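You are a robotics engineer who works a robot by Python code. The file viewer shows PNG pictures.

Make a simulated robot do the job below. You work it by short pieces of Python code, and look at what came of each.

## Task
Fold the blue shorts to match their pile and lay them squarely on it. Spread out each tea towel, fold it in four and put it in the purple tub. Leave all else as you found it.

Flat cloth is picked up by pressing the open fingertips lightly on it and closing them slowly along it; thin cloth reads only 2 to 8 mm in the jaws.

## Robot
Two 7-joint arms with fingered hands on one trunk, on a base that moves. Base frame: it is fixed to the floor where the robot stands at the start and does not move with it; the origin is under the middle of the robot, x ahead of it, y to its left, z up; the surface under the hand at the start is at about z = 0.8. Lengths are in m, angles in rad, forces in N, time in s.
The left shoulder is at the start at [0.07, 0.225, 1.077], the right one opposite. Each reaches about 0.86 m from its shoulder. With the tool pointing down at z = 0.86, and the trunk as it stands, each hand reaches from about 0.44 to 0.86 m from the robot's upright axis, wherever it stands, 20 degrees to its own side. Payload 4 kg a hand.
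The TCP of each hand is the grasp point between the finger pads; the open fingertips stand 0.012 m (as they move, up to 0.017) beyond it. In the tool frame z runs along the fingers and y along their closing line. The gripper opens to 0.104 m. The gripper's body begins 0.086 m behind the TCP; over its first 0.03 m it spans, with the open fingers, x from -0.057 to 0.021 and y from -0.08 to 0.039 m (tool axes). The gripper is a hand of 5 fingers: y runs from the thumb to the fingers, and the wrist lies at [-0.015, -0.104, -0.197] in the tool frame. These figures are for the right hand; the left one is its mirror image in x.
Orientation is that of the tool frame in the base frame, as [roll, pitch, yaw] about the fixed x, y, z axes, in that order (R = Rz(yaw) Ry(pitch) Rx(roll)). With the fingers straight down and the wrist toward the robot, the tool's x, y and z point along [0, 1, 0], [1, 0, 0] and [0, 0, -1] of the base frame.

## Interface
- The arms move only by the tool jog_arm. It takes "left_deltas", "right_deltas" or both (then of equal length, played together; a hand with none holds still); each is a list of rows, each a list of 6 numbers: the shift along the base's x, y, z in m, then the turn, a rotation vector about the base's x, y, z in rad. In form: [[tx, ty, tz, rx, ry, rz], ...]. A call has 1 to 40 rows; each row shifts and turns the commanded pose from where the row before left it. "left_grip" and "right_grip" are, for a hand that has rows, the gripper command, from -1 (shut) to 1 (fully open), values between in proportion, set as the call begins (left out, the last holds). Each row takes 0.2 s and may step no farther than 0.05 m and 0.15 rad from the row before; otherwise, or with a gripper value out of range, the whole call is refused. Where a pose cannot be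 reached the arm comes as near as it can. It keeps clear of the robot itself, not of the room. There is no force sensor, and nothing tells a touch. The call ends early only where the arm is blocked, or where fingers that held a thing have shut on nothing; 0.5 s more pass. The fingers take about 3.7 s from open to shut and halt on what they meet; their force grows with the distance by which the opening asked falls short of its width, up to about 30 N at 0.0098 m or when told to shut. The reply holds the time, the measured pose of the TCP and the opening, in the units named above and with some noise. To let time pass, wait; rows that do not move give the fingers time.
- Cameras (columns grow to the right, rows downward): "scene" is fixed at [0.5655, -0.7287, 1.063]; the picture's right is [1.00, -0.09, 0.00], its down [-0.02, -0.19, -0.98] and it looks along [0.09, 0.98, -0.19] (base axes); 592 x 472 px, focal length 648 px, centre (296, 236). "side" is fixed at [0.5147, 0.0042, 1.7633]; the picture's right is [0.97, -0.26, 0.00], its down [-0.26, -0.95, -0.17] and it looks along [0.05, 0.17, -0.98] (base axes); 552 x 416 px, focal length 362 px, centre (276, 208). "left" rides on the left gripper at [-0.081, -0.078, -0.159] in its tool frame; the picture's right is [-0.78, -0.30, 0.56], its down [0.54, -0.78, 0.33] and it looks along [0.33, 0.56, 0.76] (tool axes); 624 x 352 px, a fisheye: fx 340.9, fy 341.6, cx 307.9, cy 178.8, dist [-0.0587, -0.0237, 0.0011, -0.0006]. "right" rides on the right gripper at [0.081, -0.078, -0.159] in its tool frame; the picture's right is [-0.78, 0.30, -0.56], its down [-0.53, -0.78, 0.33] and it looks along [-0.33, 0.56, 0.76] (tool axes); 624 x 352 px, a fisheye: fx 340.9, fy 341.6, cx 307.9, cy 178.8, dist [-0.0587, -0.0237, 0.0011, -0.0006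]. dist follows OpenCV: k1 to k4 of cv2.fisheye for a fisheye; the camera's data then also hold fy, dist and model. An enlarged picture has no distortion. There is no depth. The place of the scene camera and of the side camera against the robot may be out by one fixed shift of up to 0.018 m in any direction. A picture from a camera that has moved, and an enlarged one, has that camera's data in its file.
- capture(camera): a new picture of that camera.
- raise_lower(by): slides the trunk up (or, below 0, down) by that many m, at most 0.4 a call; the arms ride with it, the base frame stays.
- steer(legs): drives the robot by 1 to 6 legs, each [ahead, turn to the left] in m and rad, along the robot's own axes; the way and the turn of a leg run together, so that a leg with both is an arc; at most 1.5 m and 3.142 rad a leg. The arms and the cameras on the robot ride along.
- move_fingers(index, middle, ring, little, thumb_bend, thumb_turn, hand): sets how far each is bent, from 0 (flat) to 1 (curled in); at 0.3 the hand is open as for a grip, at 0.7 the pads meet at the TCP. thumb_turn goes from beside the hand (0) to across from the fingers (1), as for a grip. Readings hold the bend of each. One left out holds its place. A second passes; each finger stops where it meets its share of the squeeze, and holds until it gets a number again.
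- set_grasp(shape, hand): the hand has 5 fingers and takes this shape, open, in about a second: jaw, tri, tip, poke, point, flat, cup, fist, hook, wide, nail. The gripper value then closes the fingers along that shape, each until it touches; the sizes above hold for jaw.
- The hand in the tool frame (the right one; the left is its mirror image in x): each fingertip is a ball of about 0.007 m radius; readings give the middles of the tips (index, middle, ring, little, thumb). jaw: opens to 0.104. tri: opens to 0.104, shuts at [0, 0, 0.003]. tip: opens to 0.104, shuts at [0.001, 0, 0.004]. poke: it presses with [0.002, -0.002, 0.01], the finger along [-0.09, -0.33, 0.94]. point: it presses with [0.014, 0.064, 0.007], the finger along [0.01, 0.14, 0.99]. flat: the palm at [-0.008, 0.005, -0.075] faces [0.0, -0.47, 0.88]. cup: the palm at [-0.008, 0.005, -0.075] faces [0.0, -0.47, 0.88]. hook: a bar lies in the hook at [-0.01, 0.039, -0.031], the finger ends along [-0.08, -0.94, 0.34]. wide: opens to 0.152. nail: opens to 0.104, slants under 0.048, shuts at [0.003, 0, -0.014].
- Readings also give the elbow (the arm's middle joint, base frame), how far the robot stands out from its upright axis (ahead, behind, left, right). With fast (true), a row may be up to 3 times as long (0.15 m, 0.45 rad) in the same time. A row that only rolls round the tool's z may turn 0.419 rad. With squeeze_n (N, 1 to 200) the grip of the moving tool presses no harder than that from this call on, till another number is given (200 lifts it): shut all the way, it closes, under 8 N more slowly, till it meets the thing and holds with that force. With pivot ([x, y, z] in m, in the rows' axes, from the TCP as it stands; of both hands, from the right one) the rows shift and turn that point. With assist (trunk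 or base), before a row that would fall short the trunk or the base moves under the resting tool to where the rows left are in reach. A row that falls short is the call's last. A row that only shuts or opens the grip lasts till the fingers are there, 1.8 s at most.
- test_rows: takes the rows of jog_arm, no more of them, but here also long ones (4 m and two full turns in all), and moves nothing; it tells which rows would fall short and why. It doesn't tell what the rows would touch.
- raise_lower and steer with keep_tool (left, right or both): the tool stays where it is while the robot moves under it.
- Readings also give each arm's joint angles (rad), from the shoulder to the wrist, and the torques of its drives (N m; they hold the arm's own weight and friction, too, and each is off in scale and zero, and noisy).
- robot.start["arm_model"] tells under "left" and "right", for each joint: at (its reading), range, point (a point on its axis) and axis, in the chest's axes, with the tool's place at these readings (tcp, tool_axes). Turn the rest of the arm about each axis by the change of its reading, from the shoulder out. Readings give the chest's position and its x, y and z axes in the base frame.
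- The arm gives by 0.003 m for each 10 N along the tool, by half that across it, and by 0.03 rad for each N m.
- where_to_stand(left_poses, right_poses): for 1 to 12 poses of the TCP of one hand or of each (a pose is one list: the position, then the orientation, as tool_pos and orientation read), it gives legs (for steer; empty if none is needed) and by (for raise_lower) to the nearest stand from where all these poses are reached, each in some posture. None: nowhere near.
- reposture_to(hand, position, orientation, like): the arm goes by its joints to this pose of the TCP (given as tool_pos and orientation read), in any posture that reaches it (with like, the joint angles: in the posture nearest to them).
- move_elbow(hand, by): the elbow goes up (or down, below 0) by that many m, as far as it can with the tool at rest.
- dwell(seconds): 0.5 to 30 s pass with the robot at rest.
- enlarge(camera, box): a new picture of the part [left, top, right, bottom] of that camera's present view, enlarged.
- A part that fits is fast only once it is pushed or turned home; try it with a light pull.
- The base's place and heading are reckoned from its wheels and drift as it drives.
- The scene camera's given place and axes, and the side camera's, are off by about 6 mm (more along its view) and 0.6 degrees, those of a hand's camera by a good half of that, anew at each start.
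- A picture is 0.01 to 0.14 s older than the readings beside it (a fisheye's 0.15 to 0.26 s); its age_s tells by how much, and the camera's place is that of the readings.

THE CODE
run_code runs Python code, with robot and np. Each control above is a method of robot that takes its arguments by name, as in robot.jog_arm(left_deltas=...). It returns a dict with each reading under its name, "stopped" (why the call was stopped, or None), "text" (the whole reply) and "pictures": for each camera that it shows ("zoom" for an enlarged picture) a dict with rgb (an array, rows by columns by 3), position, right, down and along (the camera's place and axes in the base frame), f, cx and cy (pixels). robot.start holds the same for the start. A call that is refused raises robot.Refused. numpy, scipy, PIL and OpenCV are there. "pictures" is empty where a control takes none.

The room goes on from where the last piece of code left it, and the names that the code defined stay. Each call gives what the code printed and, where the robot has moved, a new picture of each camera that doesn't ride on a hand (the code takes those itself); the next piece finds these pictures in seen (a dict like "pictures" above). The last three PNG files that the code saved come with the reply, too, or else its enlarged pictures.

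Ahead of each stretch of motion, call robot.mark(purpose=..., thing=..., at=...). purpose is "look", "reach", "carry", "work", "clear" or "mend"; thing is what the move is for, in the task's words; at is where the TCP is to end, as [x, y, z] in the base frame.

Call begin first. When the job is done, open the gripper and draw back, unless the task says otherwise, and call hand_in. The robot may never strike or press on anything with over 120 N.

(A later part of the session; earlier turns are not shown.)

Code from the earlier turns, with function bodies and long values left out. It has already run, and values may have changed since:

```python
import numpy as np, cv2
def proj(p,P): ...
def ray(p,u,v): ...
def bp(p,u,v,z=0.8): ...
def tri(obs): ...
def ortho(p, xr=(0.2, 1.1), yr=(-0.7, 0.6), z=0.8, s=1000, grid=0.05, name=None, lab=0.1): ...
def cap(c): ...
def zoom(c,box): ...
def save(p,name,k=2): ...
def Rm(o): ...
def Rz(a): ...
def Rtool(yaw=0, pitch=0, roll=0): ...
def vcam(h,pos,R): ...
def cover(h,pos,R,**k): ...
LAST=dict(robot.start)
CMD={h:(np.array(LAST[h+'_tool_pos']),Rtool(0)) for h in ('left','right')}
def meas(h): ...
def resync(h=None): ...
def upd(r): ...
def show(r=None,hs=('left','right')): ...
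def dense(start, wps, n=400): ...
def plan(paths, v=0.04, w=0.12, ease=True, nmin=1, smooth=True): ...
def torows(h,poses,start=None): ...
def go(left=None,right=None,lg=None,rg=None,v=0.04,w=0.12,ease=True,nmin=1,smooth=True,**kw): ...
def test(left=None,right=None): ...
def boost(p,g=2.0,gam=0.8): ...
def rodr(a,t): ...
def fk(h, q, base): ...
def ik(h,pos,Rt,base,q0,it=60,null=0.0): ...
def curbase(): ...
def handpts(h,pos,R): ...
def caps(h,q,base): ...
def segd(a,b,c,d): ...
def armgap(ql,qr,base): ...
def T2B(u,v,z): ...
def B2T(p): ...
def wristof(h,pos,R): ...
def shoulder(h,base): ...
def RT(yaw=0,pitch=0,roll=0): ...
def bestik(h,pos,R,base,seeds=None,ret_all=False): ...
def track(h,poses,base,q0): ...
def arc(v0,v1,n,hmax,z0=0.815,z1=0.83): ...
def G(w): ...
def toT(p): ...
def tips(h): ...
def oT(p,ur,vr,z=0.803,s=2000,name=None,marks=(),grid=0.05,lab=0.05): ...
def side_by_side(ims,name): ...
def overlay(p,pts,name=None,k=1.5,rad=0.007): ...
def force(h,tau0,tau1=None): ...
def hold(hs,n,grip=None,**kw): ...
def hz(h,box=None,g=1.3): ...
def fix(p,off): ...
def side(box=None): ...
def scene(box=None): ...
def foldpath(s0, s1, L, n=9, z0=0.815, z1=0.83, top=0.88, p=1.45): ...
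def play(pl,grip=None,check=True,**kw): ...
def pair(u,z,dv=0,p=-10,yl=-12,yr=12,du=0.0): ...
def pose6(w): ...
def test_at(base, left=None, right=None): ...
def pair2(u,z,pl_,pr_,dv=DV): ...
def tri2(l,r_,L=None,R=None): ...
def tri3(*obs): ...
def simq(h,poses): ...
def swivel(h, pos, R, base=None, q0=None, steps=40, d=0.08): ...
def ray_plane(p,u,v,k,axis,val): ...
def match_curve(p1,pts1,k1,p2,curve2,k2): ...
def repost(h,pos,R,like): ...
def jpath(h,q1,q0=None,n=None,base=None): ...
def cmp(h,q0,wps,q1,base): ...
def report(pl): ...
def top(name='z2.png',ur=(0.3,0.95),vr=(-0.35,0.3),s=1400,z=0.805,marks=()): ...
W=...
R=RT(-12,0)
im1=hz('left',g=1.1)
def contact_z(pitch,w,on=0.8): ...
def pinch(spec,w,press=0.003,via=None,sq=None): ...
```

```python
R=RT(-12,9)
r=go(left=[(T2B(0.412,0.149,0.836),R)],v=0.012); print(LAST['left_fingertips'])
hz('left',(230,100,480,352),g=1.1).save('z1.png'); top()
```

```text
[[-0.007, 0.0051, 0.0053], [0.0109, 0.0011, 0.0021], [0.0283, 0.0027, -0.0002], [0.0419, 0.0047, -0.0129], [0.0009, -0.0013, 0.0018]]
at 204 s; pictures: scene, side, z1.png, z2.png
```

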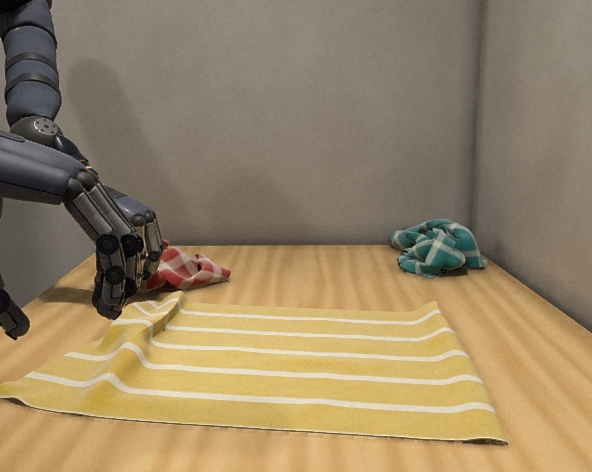

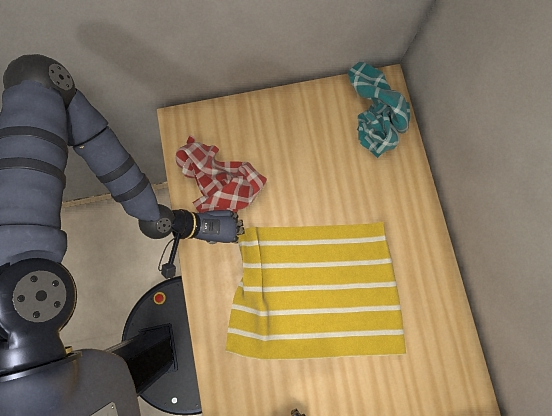

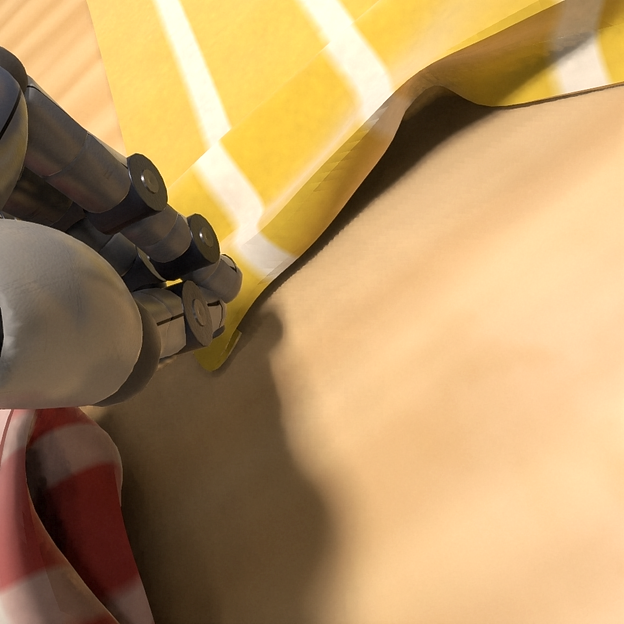

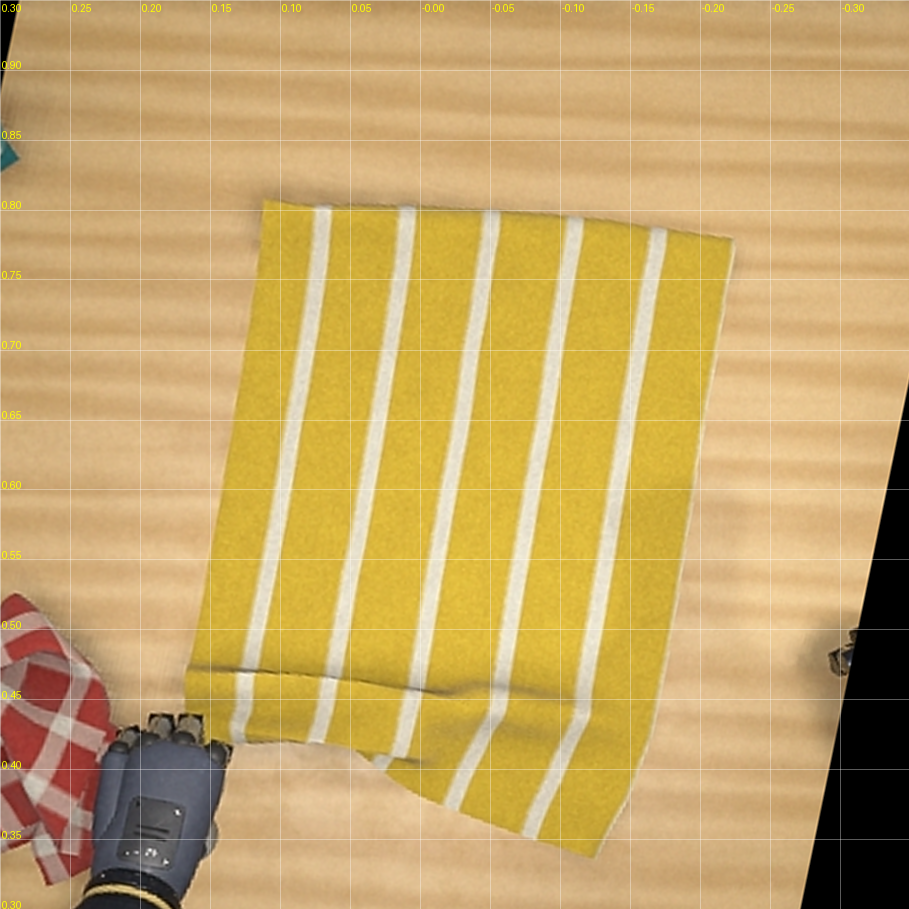

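```python
robot.mark(purpose='mend',thing='yellow tea towel',at=T2B(0.79,0.095,0.815).round(3).tolist())
RL=RT(-16,-8); RR=RT(2,-8)
wl=[(T2B(0.43,0.148,0.875),RT(-12,4)),(T2B(0.62,0.125,0.90),RT(-14,-3)),(T2B(0.79,0.09,0.86),RL)]
wr=[(T2B(0.50,-0.265,0.93),RT(22,8)),(T2B(0.64,-0.23,0.91),RT(12,0)),(T2B(0.768,-0.198,0.86),RR)]
pl=plan({'left':wl,'right':wr},v=0.04); report(pl); r=play(pl,{'left':G(0.045),'right':G(0.045)}); show()
def chk(name='z1.png',z=0.805,hs=('left','right'),half=0.09,g=1.15):
    ims=[]
    for h in hs:
        c=B2T(meas(h)[0]); p=zoom(h,(230,130,450,352) if h=='left' else (174,130,394,352)); ZH[h]=p
        ims.append(oT(boost(p,g,0.9),(c[0]-half,c[0]+half),(c[1]-half,c[1]+half),marks=[B2T(t) for t in tips(h)],s=int(320/half),z=z,grid=0.01,lab=0.02))
    side_by_side(ims,name)
ZH={}; chk()
A=scene((380,230,560,460)); save(boost(A,1.2),'z2.png',1.6)
```

```text
left 12 rows; ikerr 0.0001 elbow end [0.45 0.23 1.17] minz 1.17 max v 0.4 wrist minz 1.04 q end [ 1.17  0.55 -1.51  0.95  1.28 -0.75  0.2 ] margin [1.72 0.96 0.87 0.18 1.58 1.22 1.24] max step 0.36
right 12 rows; ikerr 0.0001 elbow end [ 0.41 -0.35  1.06] minz 0.98 max v -0.35 wrist minz 1.07 q end [ 0.76 -0.05 -0.55  0.98  0.11 -1.22  0.47] margin [1.03 0.35 1.99 0.08 2.69 0.57 2.53] max step 0.21
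span [0.289 0.427] gap 0.089
t 207.6 stopped: None base [0.0964, -0.1605, -0.067] chest z 1.2849
  left [0.7945 0.0414 0.8593] err [ 0.5 -0.2 -0.7] 0.3deg w 0.0456 q [1.168, 0.552, -1.511, 0.942, 1.286, -0.745, 0.19] elb [0.459, 0.198, 1.172]
  right [ 0.7556 -0.2445  0.8603] err [1.1 0.  0.3] 0.2deg w 0.044 q [0.812, 0.014, -0.71, 0.974, 0.239, -1.197, 0.564] elb [0.402, -0.397, 1.069]
at 208 s; pictures: scene, side, z1.png, z2.png
```

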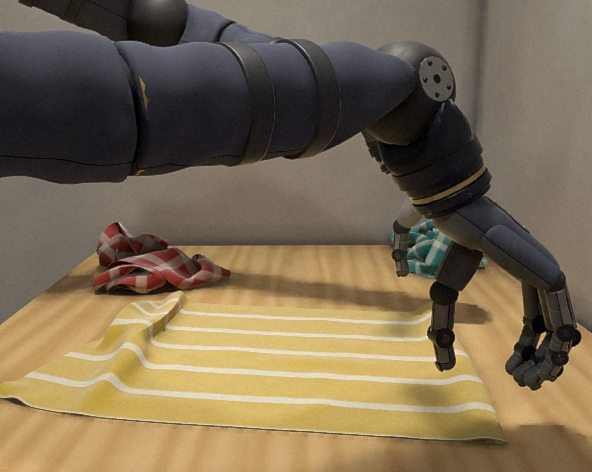

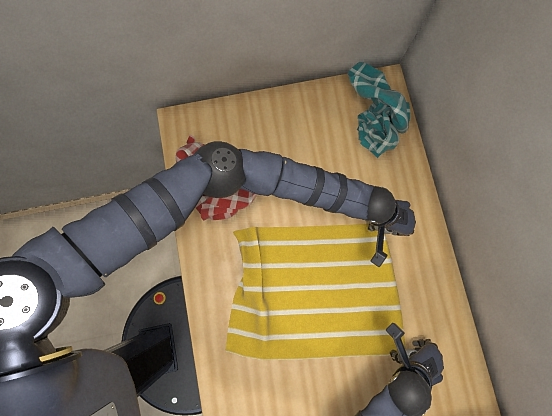

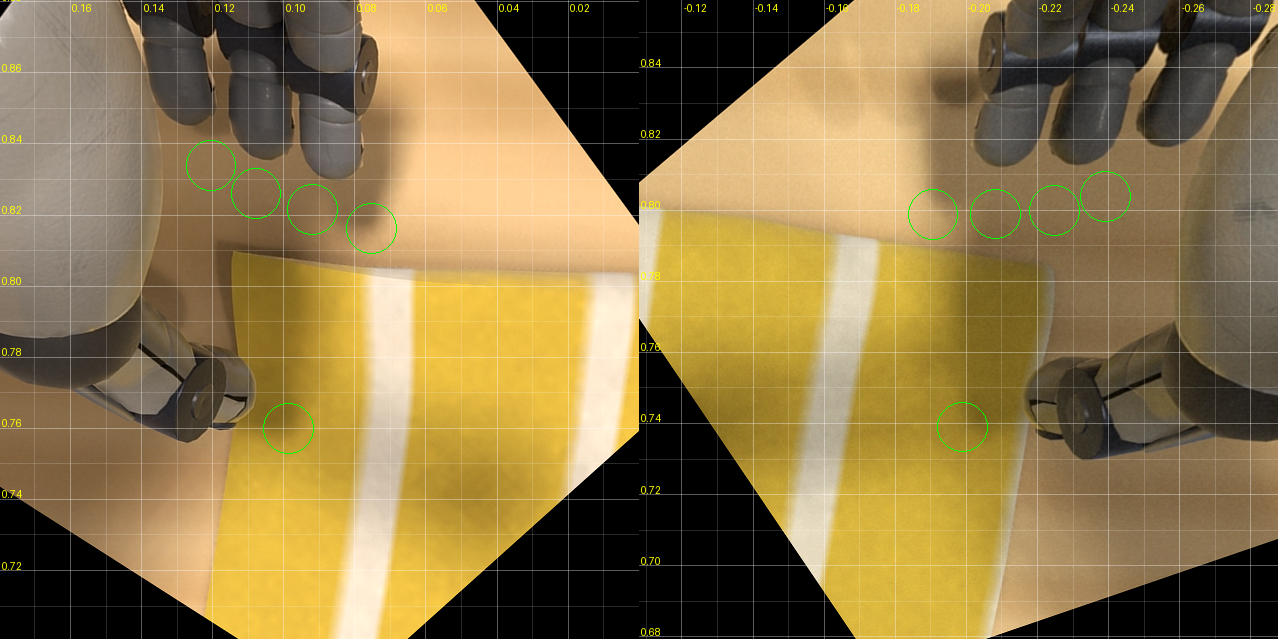

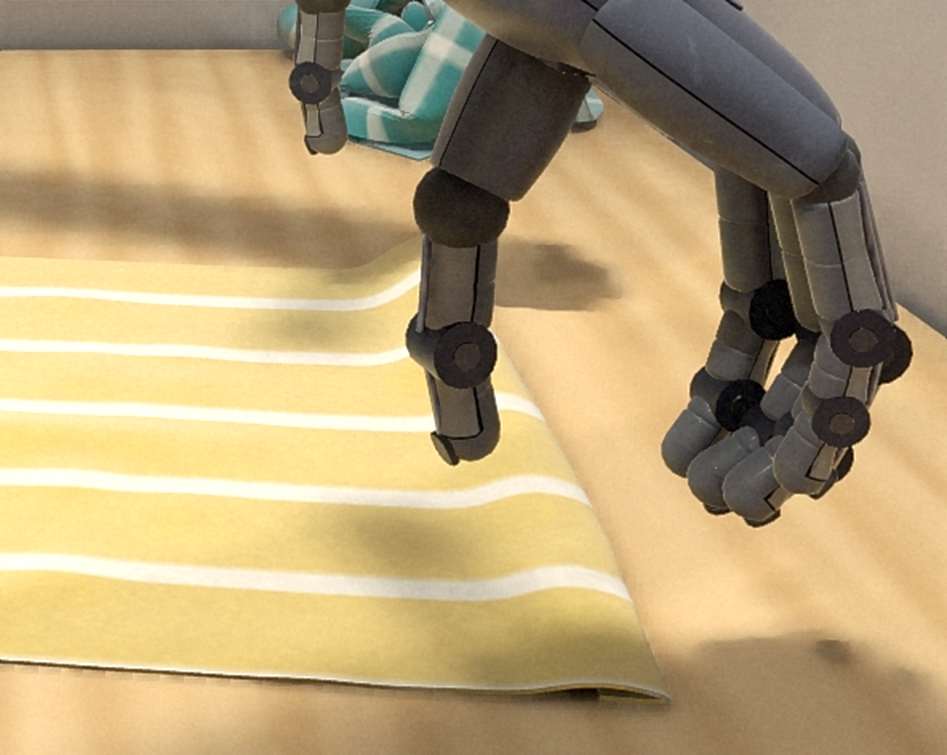

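```python
pinch({'left':(0.789,0.089,-14,-8,0),'right':(0.767,-0.198,0,-8,0)},0.045,sq=18)
side_by_side([hz('left',g=1.1),hz('right',g=1.1)],'z1.png')
```

```text
open [0.0454, 0.0442]
left give 1.1 1.7 thumb y -0.0076 index y 0.0032 middle y 0.0008
right give 2.4 3.6 thumb y -0.0107 index y 0.0016 middle y 0.0005
at 213 s; pictures: scene, side, z1.png
```

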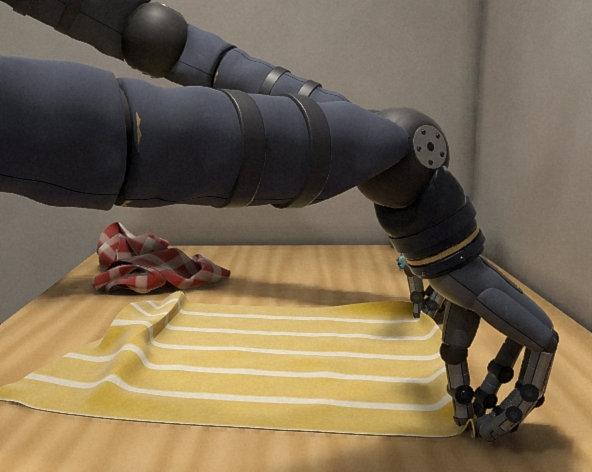

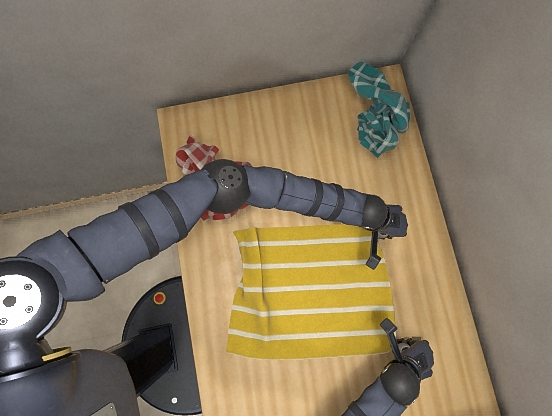

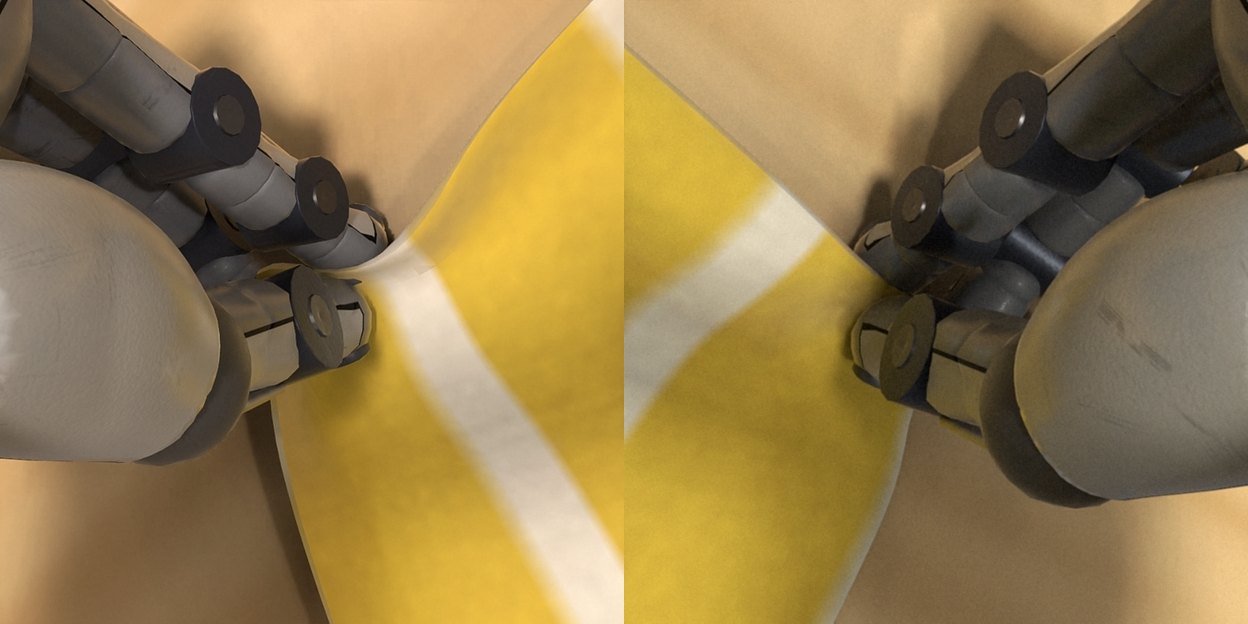

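```python
robot.mark(purpose='mend',thing='yellow tea towel',at=T2B(0.40,-0.20,0.825).round(3).tolist())
VL,VR=0.089,-0.203
def both(lst,vl=None,vr=None,yl=-14,yr=14,du=0.0):
    vl=VL if vl is None else vl; vr=VR if vr is None else vr
    return {'left':[(T2B(u,vl,z),RT(yl,p)) for u,z,p in lst],'right':[(T2B(u+du,vr,z),RT(yr,p)) for u,z,p in lst]}
up=both([(0.765,0.89,-5),(0.74,1.08,8),(0.80,1.275,20),(0.865,1.30,25)],yr=8)
ld=both([(0.80,1.245,25),(0.62,1.05,18),(0.47,0.89,10),(0.395,0.826,6)],yr=10)
report(plan({h:up[h]+ld[h] for h in up},v=0.035))
r=play(plan(up,v=0.035)); show(); robot.dwell(seconds=0.6)
A=scene((380,120,592,440)); save(boost(A,1.2),'z2.png',1.8)
Lc=cap('left'); Rc=cap('right'); side_by_side([overlay(Lc,[],k=1.2),overlay(Rc,[],k=1.2)],'z1.png')
```

```text
left 36 rows; ikerr 0.0001 elbow end [0.23 0.38 1.19] minz 1.16 max v 0.39 wrist minz 1.01 q end [ 0.5   1.3  -1.73  2.3  -0.51 -0.9   1.7 ] margin [1.29 0.94 0.83 0.15 1.64 0.97 1.3 ] max step 0.19
right 36 rows; ikerr 0.0 elbow end [ 0.15 -0.52  0.99] minz 0.98 max v -0.37 wrist minz 1.01 q end [-0.1   0.51 -1.1   2.21 -0.51 -1.3   1.04] margin [1.05 0.4  1.47 0.23 2.36 0.35 1.96] max step 0.16
span [0.289 0.292] gap 0.088
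t 217.6 stopped: None base [0.0964, -0.1605, -0.067] chest z 1.2843
  left [0.87   0.0368 1.2988] err [ 1.2  0.8 -1.2] 0.3deg w 0.0 q [1.689, 0.723, -1.283, 1.232, 1.225, -0.901, 0.321] elb [0.451, 0.246, 1.321]
  right [ 0.8527 -0.255   1.2997] err [ 1.7  0.4 -0.3] 0.2deg w 0.0 q [1.422, 0.115, -0.712, 1.175, 0.419, -1.309, 0.51] elb [0.478, -0.4359, 1.25]
at 220 s; pictures: scene, side, z2.png, z1.png
```

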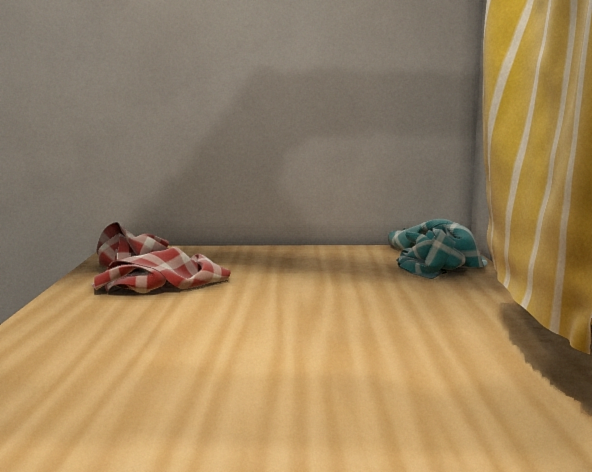

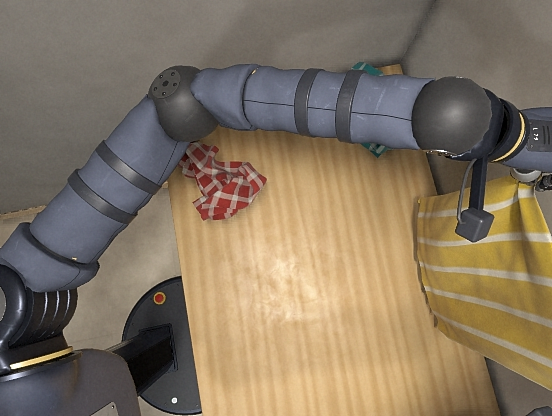

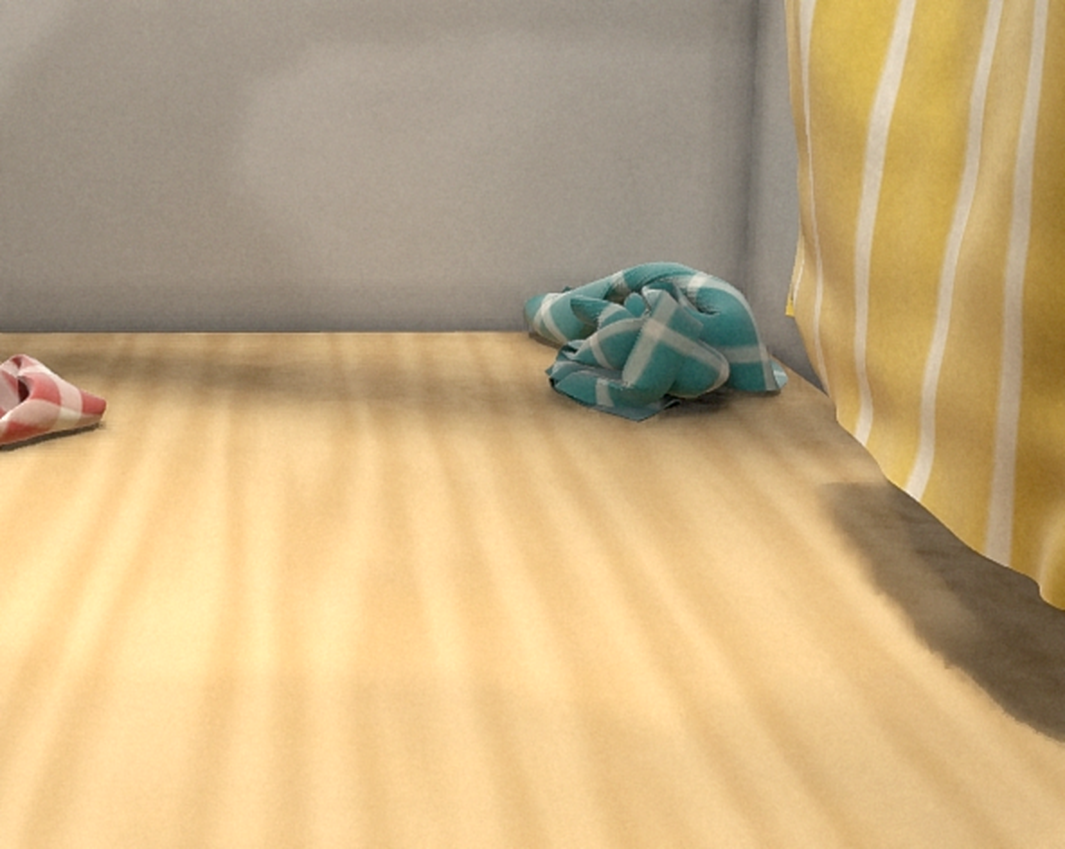

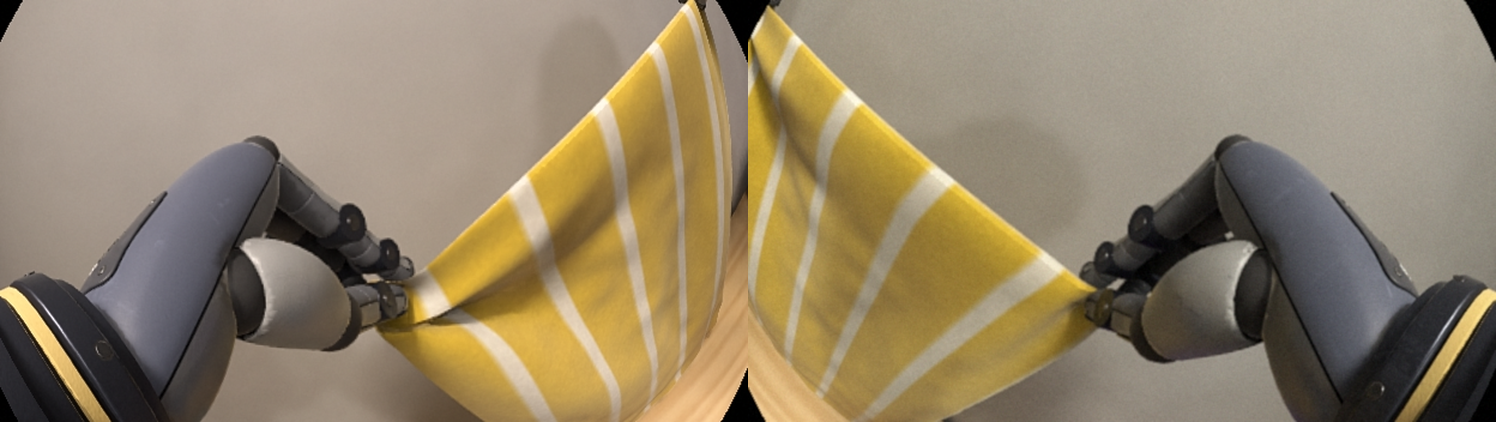

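```python
r=play(plan(ld,v=0.033)); show(); top()
A=scene((0,260,592,472)); save(boost(A,1.2),'z1.png',2)
```

```text
t 225.3 stopped: None base [0.0964, -0.1605, -0.067] chest z 1.2848
  left [0.4001 0.0651 0.8254] err [ 0.4  0.4 -0.6] 0.4deg w 0.0 q [0.492, 1.304, -1.723, 2.295, -0.513, -0.888, 1.707] elb [0.248, 0.369, 1.19]
  right [ 0.3816 -0.226   0.8254] err [-0.3  0.7 -0.6] 0.2deg w 0.0 q [0.117, 0.576, -1.333, 2.21, -0.464, -1.401, 1.243] elb [0.179, -0.555, 1.0]
at 226 s; pictures: scene, side, z2.png, z1.png
```

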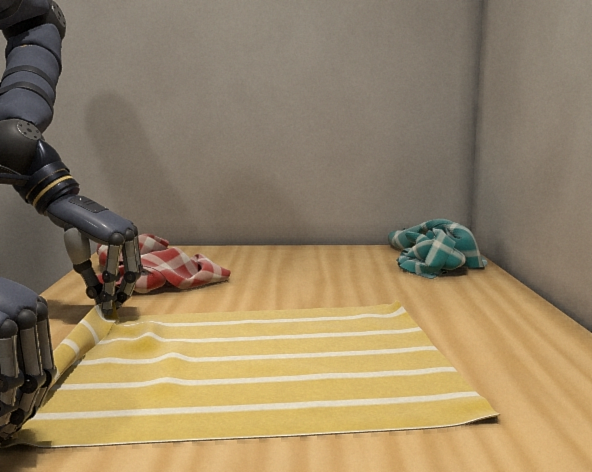

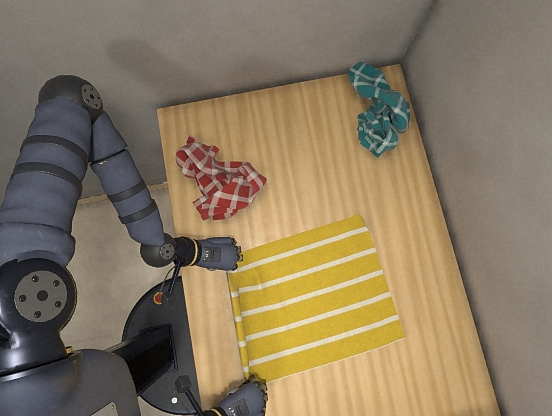

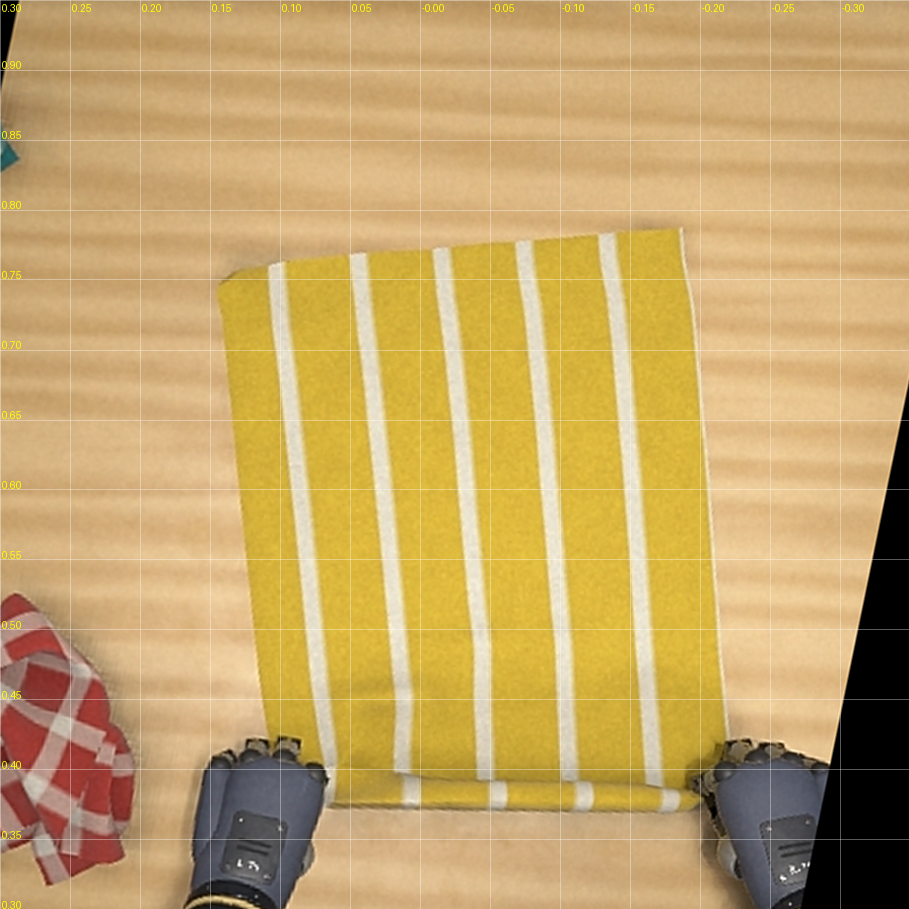

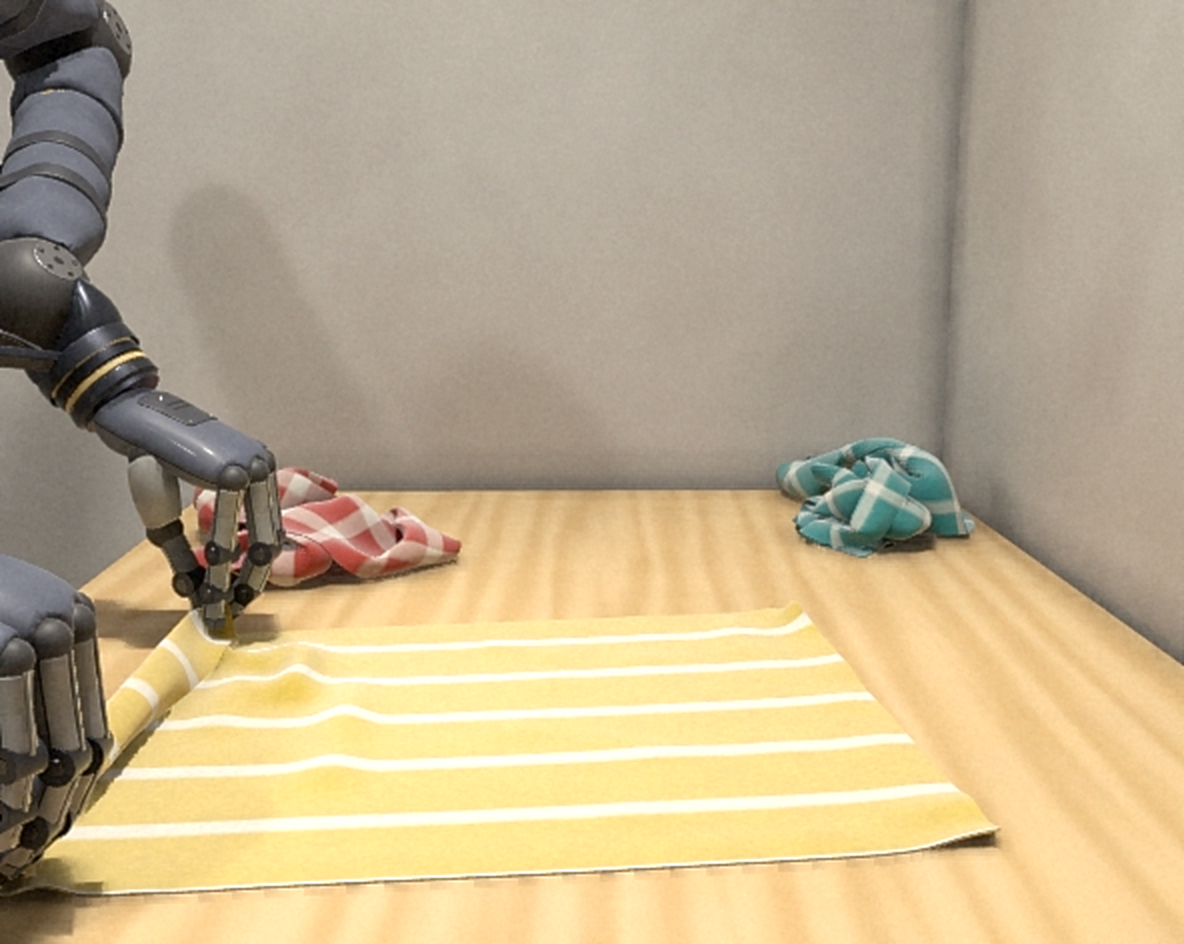

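```python
robot.mark(purpose='clear',thing='yellow tea towel',at=T2B(0.385,-0.203,0.87).round(3).tolist())
r=hold(('left','right'),1,{'left':G(0.05),'right':G(0.05)})
im=[hz('left',g=1.1),hz('right',g=1.1)]
r=play(plan(both([(0.382,0.865,3)],yr=10),v=0.018)); show()
side_by_side(im,'z3.png'); side_by_side([hz('left',g=1.1),hz('right',g=1.1)],'z1.png'); top()
```

```text
t 228.2 stopped: None base [0.0964, -0.1605, -0.067] chest z 1.2848
  left [0.3877 0.0664 0.8645] err [ 1.   0.9 -0.5] 0.2deg w 0.0508 q [0.527, 1.393, -1.705, 2.445, -0.368, -0.932, 1.588] elb [0.239, 0.378, 1.216]
  right [ 0.3697 -0.2254  0.8647] err [ 0.8  0.5 -0.3] 0.1deg w 0.05 q [0.122, 0.553, -1.302, 2.344, -0.382, -1.555, 1.147] elb [0.182, -0.549, 0.997]
at 228 s; pictures: scene, side, z3.png, z1.png, z2.png
```

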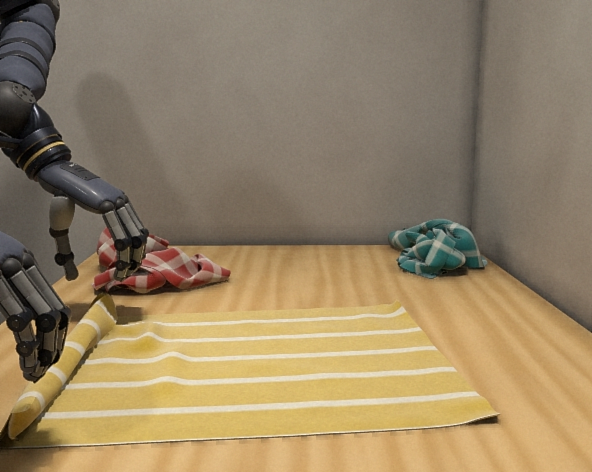

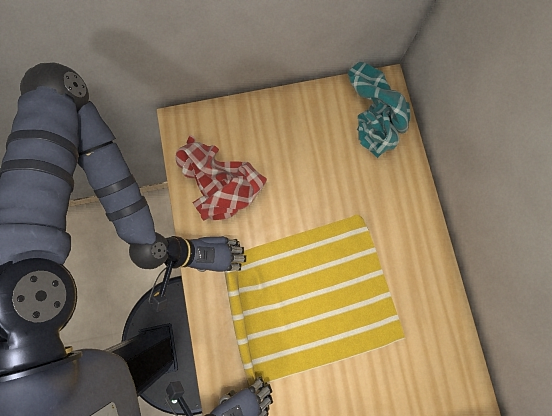

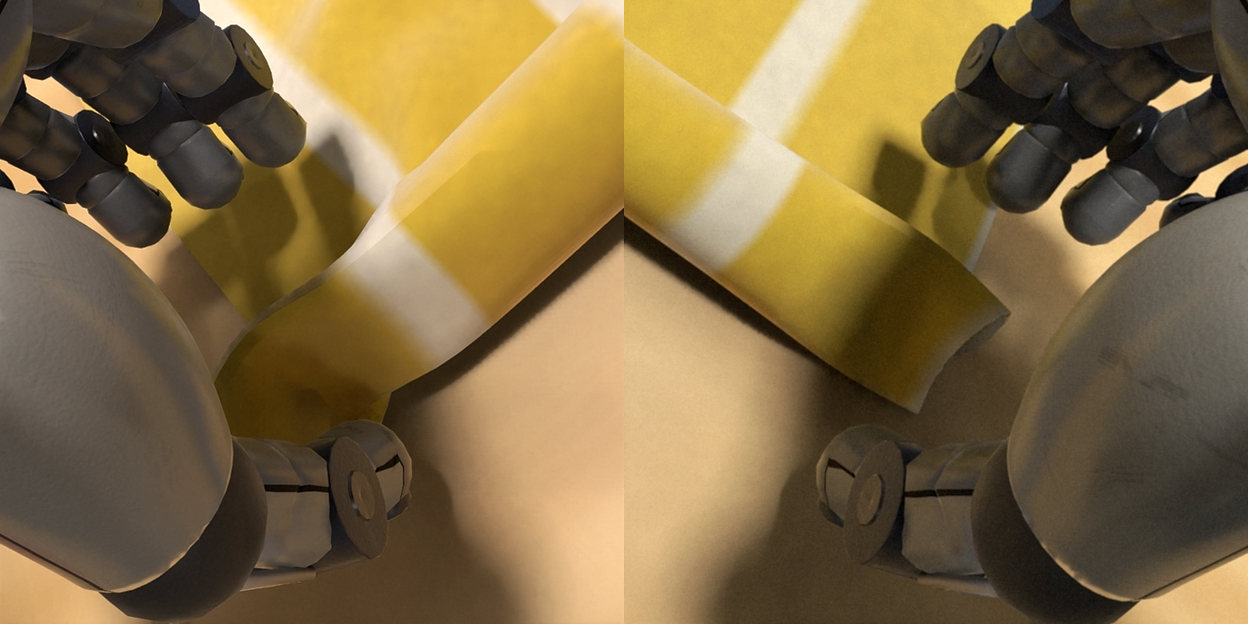

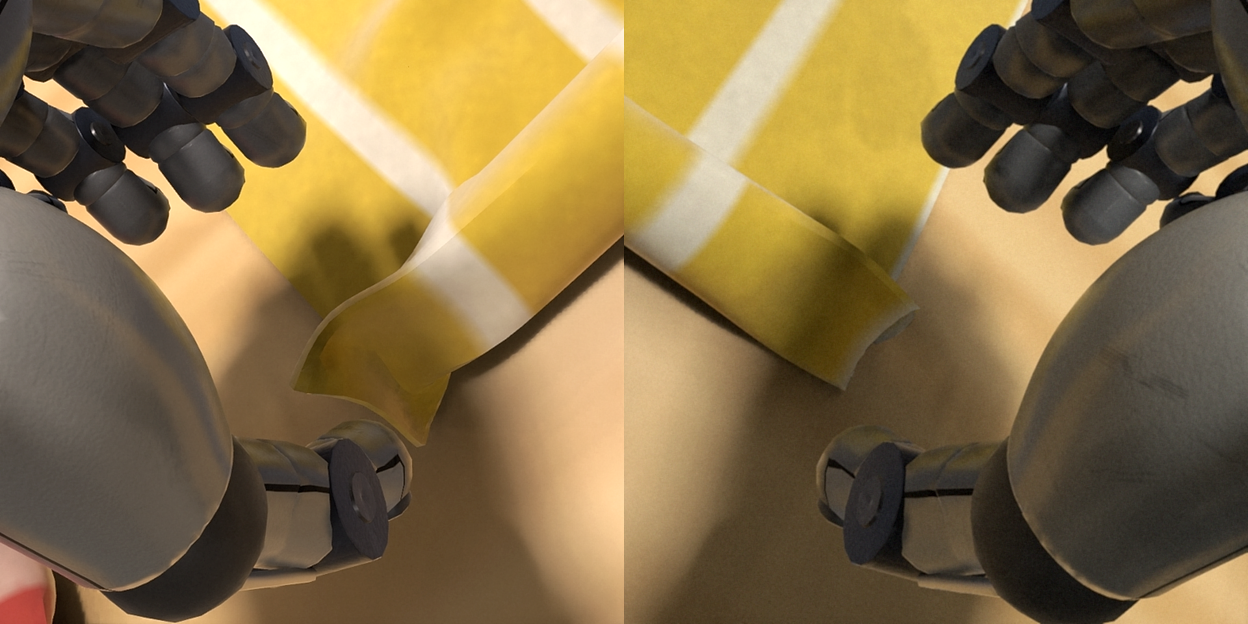

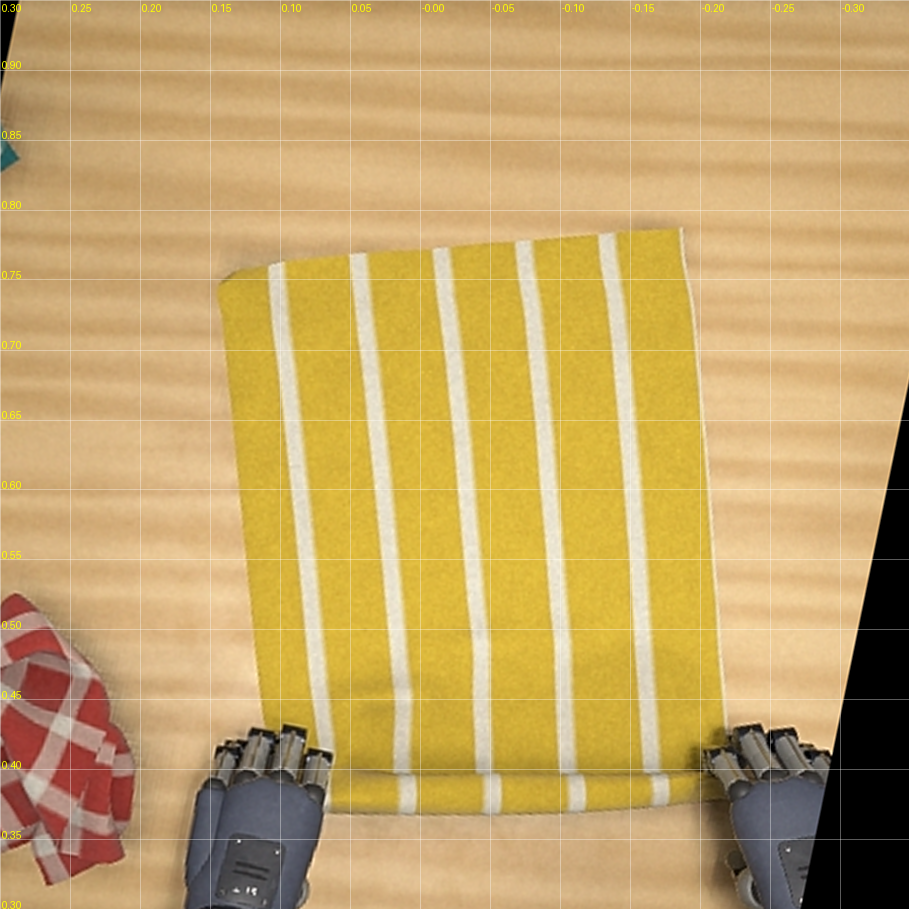

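```python
zs=contact_z(-14,0.05)+0.004
def sweep(vl,vr,u0,u1,zs,yl=-14,yr=14,p=-14,dul=0.0):
    return {'left':[(T2B(u0+dul,vl,zs+0.03),RT(yl,p)),(T2B(u0+dul,vl,zs),RT(yl,p))],'right':[(T2B(u0,vr,zs+0.03),RT(yr,p)),(T2B(u0,vr,zs),RT(yr,p))]},{'left':[(T2B(u1+dul,vl,zs),RT(yl,p))],'right':[(T2B(u1,vr,zs),RT(yr,p))]}
s0,s1=sweep(0.05,-0.165,0.398,0.285,zs,dul=-0.003)
report(plan({h:s0[h]+s1[h] for h in s0},v=0.02)); print(test(left=s0['left']+s1['left'],right=s0['right']+s1['right']))
```

```text
left 11 rows; ikerr 0.0002 elbow end [0.23 0.37 1.15] minz 1.15 max v 0.39 wrist minz 1.04 q end [ 0.43  1.18 -1.79  2.47 -0.18 -1.21  1.48] margin [1.59 1.22 0.77 0.04 2.59 0.8  1.5 ] max step 0.26
right 11 rows; ikerr 0.0002 elbow end [ 0.19 -0.49  0.97] minz 0.97 max v -0.48 wrist minz 1.04 q end [ 0.04  0.41 -1.39  2.25 -0.25 -1.69  1.11] margin [1.19 0.76 1.18 0.19 2.56 0.3  1.89] max step 0.16
span [0.215 0.272] gap 0.019
every row is in reach
at 228 s; pictures: scene, side
```

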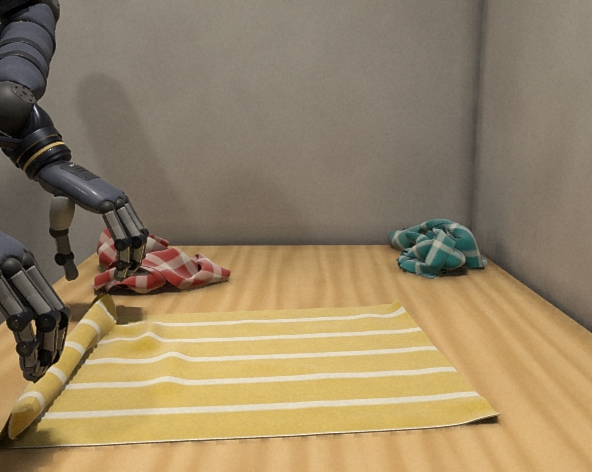

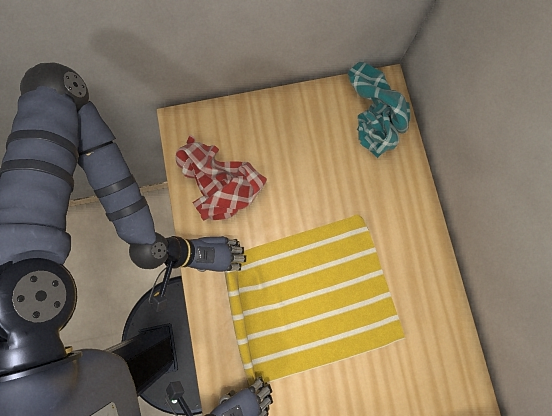

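```python
show()
print(s0); print(s1)
```

```text
t 228.2 stopped: None base [0.0964, -0.1605, -0.067] chest z 1.2848
  left [0.3877 0.0664 0.8645] err [ 1.   0.9 -0.5] 0.2deg w 0.0508 q [0.527, 1.393, -1.705, 2.445, -0.368, -0.932, 1.588] elb [0.239, 0.378, 1.216]
  right [ 0.3697 -0.2254  0.8647] err [ 0.8  0.5 -0.3] 0.1deg w 0.05 q [0.122, 0.553, -1.302, 2.344, -0.382, -1.555, 1.147] elb [0.182, -0.549, 0.997]
{'left': [(array([0.39731567, 0.02579257, 0.8552415 ]), array([[ 0.3007058 ,  0.92538748, -0.23072501],
       [ 0.95371695, -0.29177355,  0.07274732],
       [ 0.        , -0.2419219 , -0.97029573]])), (array([0.39731567, 0.02579257, 0.8252415 ]), array([[ 0.3007058 ,  0.92538748, -0.23072501],
       [ 0.95371695, -0.29177355,  0.07274732],
       [ 0.        , -0.2419219 , -0.97029573]]))], 'right': [(array([ 0.38718464, -0.18898956,  0.8552415 ]), array([[-0.18223553,  0.95404803, -0.23787089],
       [ 0.98325491,  0.17682235, -0.04408676],
       [ 0.        , -0.2419219 , -0.97029573]])), (array([ 0.38718464, -0.18898956,  0.8252415 ]), array([[-0.18223553,  0.95404803, -0.23787089],
       [ 0.98325491,  0.17682235, -0.04408676],
       [ 0.        , -0.2419219 , -0.97029573]]))]}
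{'left': [(array([0.28452644, 0.03269105, 0.8252415 ]), array([[ 0.3007058 ,  0.92538748, -0.23072501],
       [ 0.95371695, -0.29177355,  0.07274732],
       [ 0.        , -0.2419219 , -0.97029573]]))], 'right': [(array([ 0.27439541, -0.18209108,  0.8252415 ]), array([[-0.18223553,  0.95404803, -0.23787089],
       [ 0.98325491,  0.17682235, -0.04408676],
       [ 0.        , -0.2419219 , -0.97029573]]))]}
at 228 s; pictures: none, as the robot has not moved
```

```python
top('z1.png',ur=(0.25,0.95),vr=(-0.35,0.6),s=1000)
a=cap('scene'); save(a['rgb'] if isinstance(a,dict) else a,'z2.png') if False else None
from PIL import Image
Image.fromarray(a['rgb']).resize((1184,944)).save('z2.png')
chk('z3.png',half=0.12)
```

```text
at 228 s; pictures: z1.png, z2.png, z3.png
```

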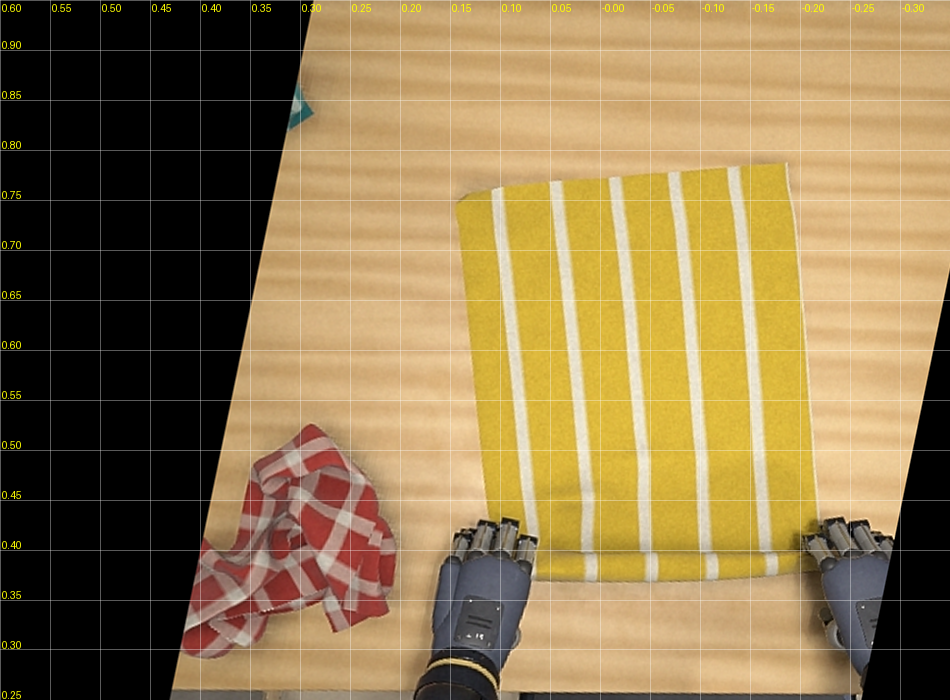

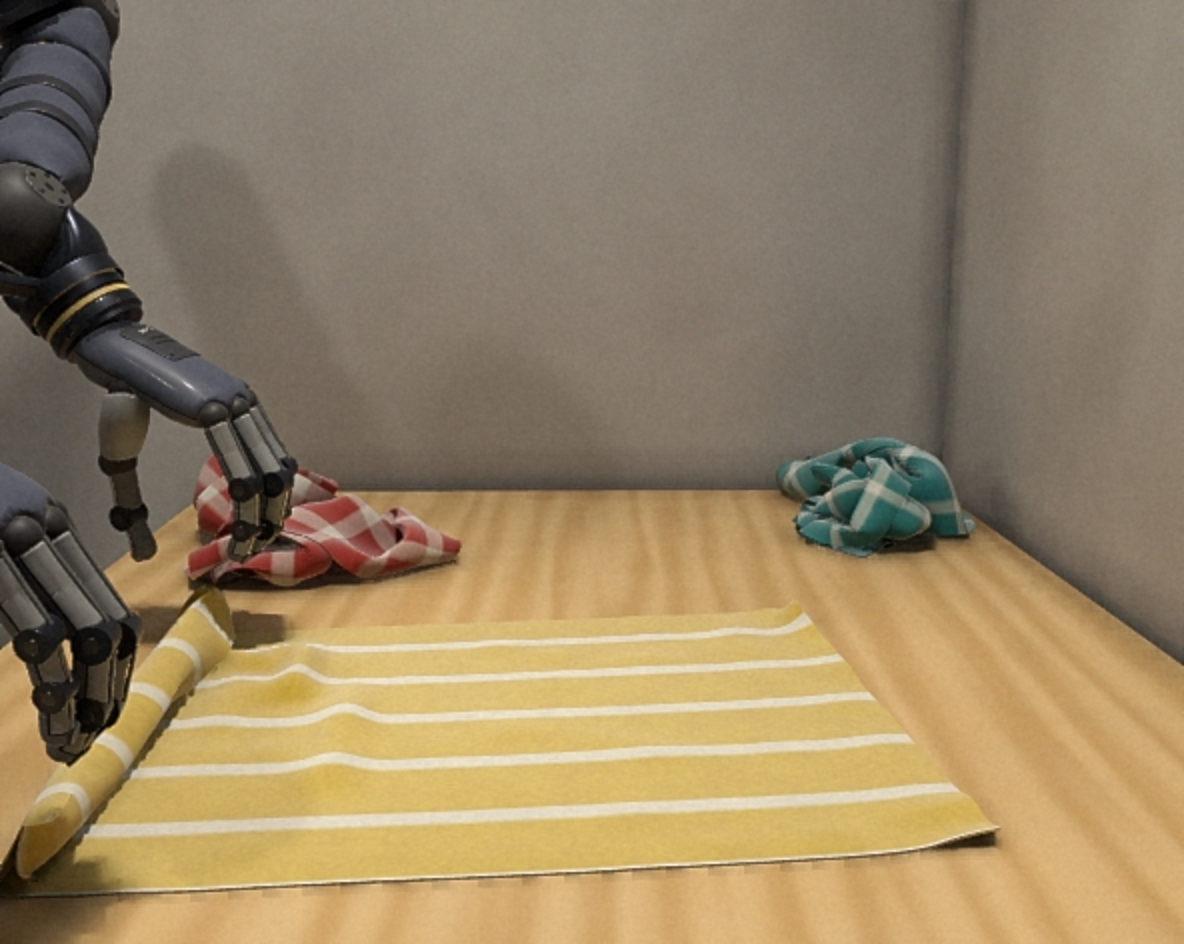

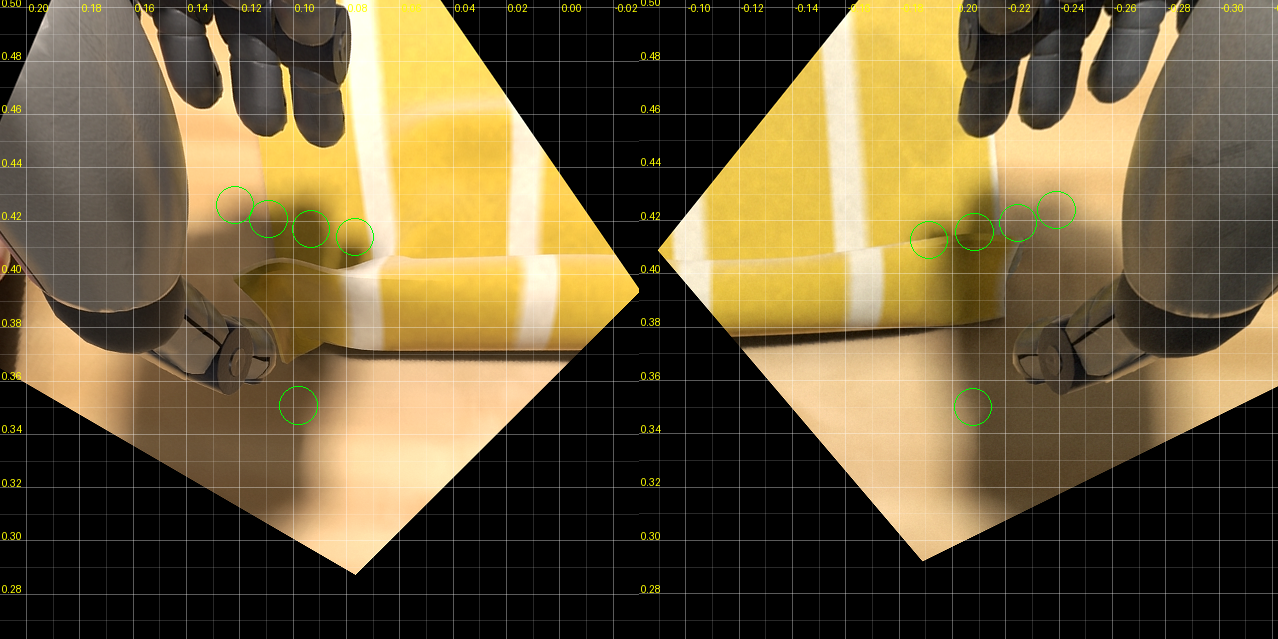

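```python
robot.mark(purpose='mend',thing='yellow tea towel',at=[float(x) for x in s1['left'][-1][0]])
play(plan(s0,v=0.02))
play(plan(s1,v=0.015))
show()
top('z1.png',ur=(0.2,0.9),vr=(-0.35,0.3),s=1200)
chk('z3.png',half=0.12)
```

```text
t 232.5 stopped: None base [0.0964, -0.1605, -0.067] chest z 1.2846
  left [0.2849 0.0342 0.8254] err [0.4 1.5 0.2] 0.3deg w 0.0508 q [0.469, 1.183, -1.836, 2.47, -0.194, -1.201, 1.503] elb [0.26, 0.353, 1.155]
  right [ 0.2749 -0.1813  0.8263] err [0.5 0.8 1.1] 0.3deg w 0.05 q [0.042, 0.405, -1.386, 2.251, -0.257, -1.691, 1.112] elb [0.161, -0.502, 0.974]
at 233 s; pictures: scene, side, z1.png, z3.png
```

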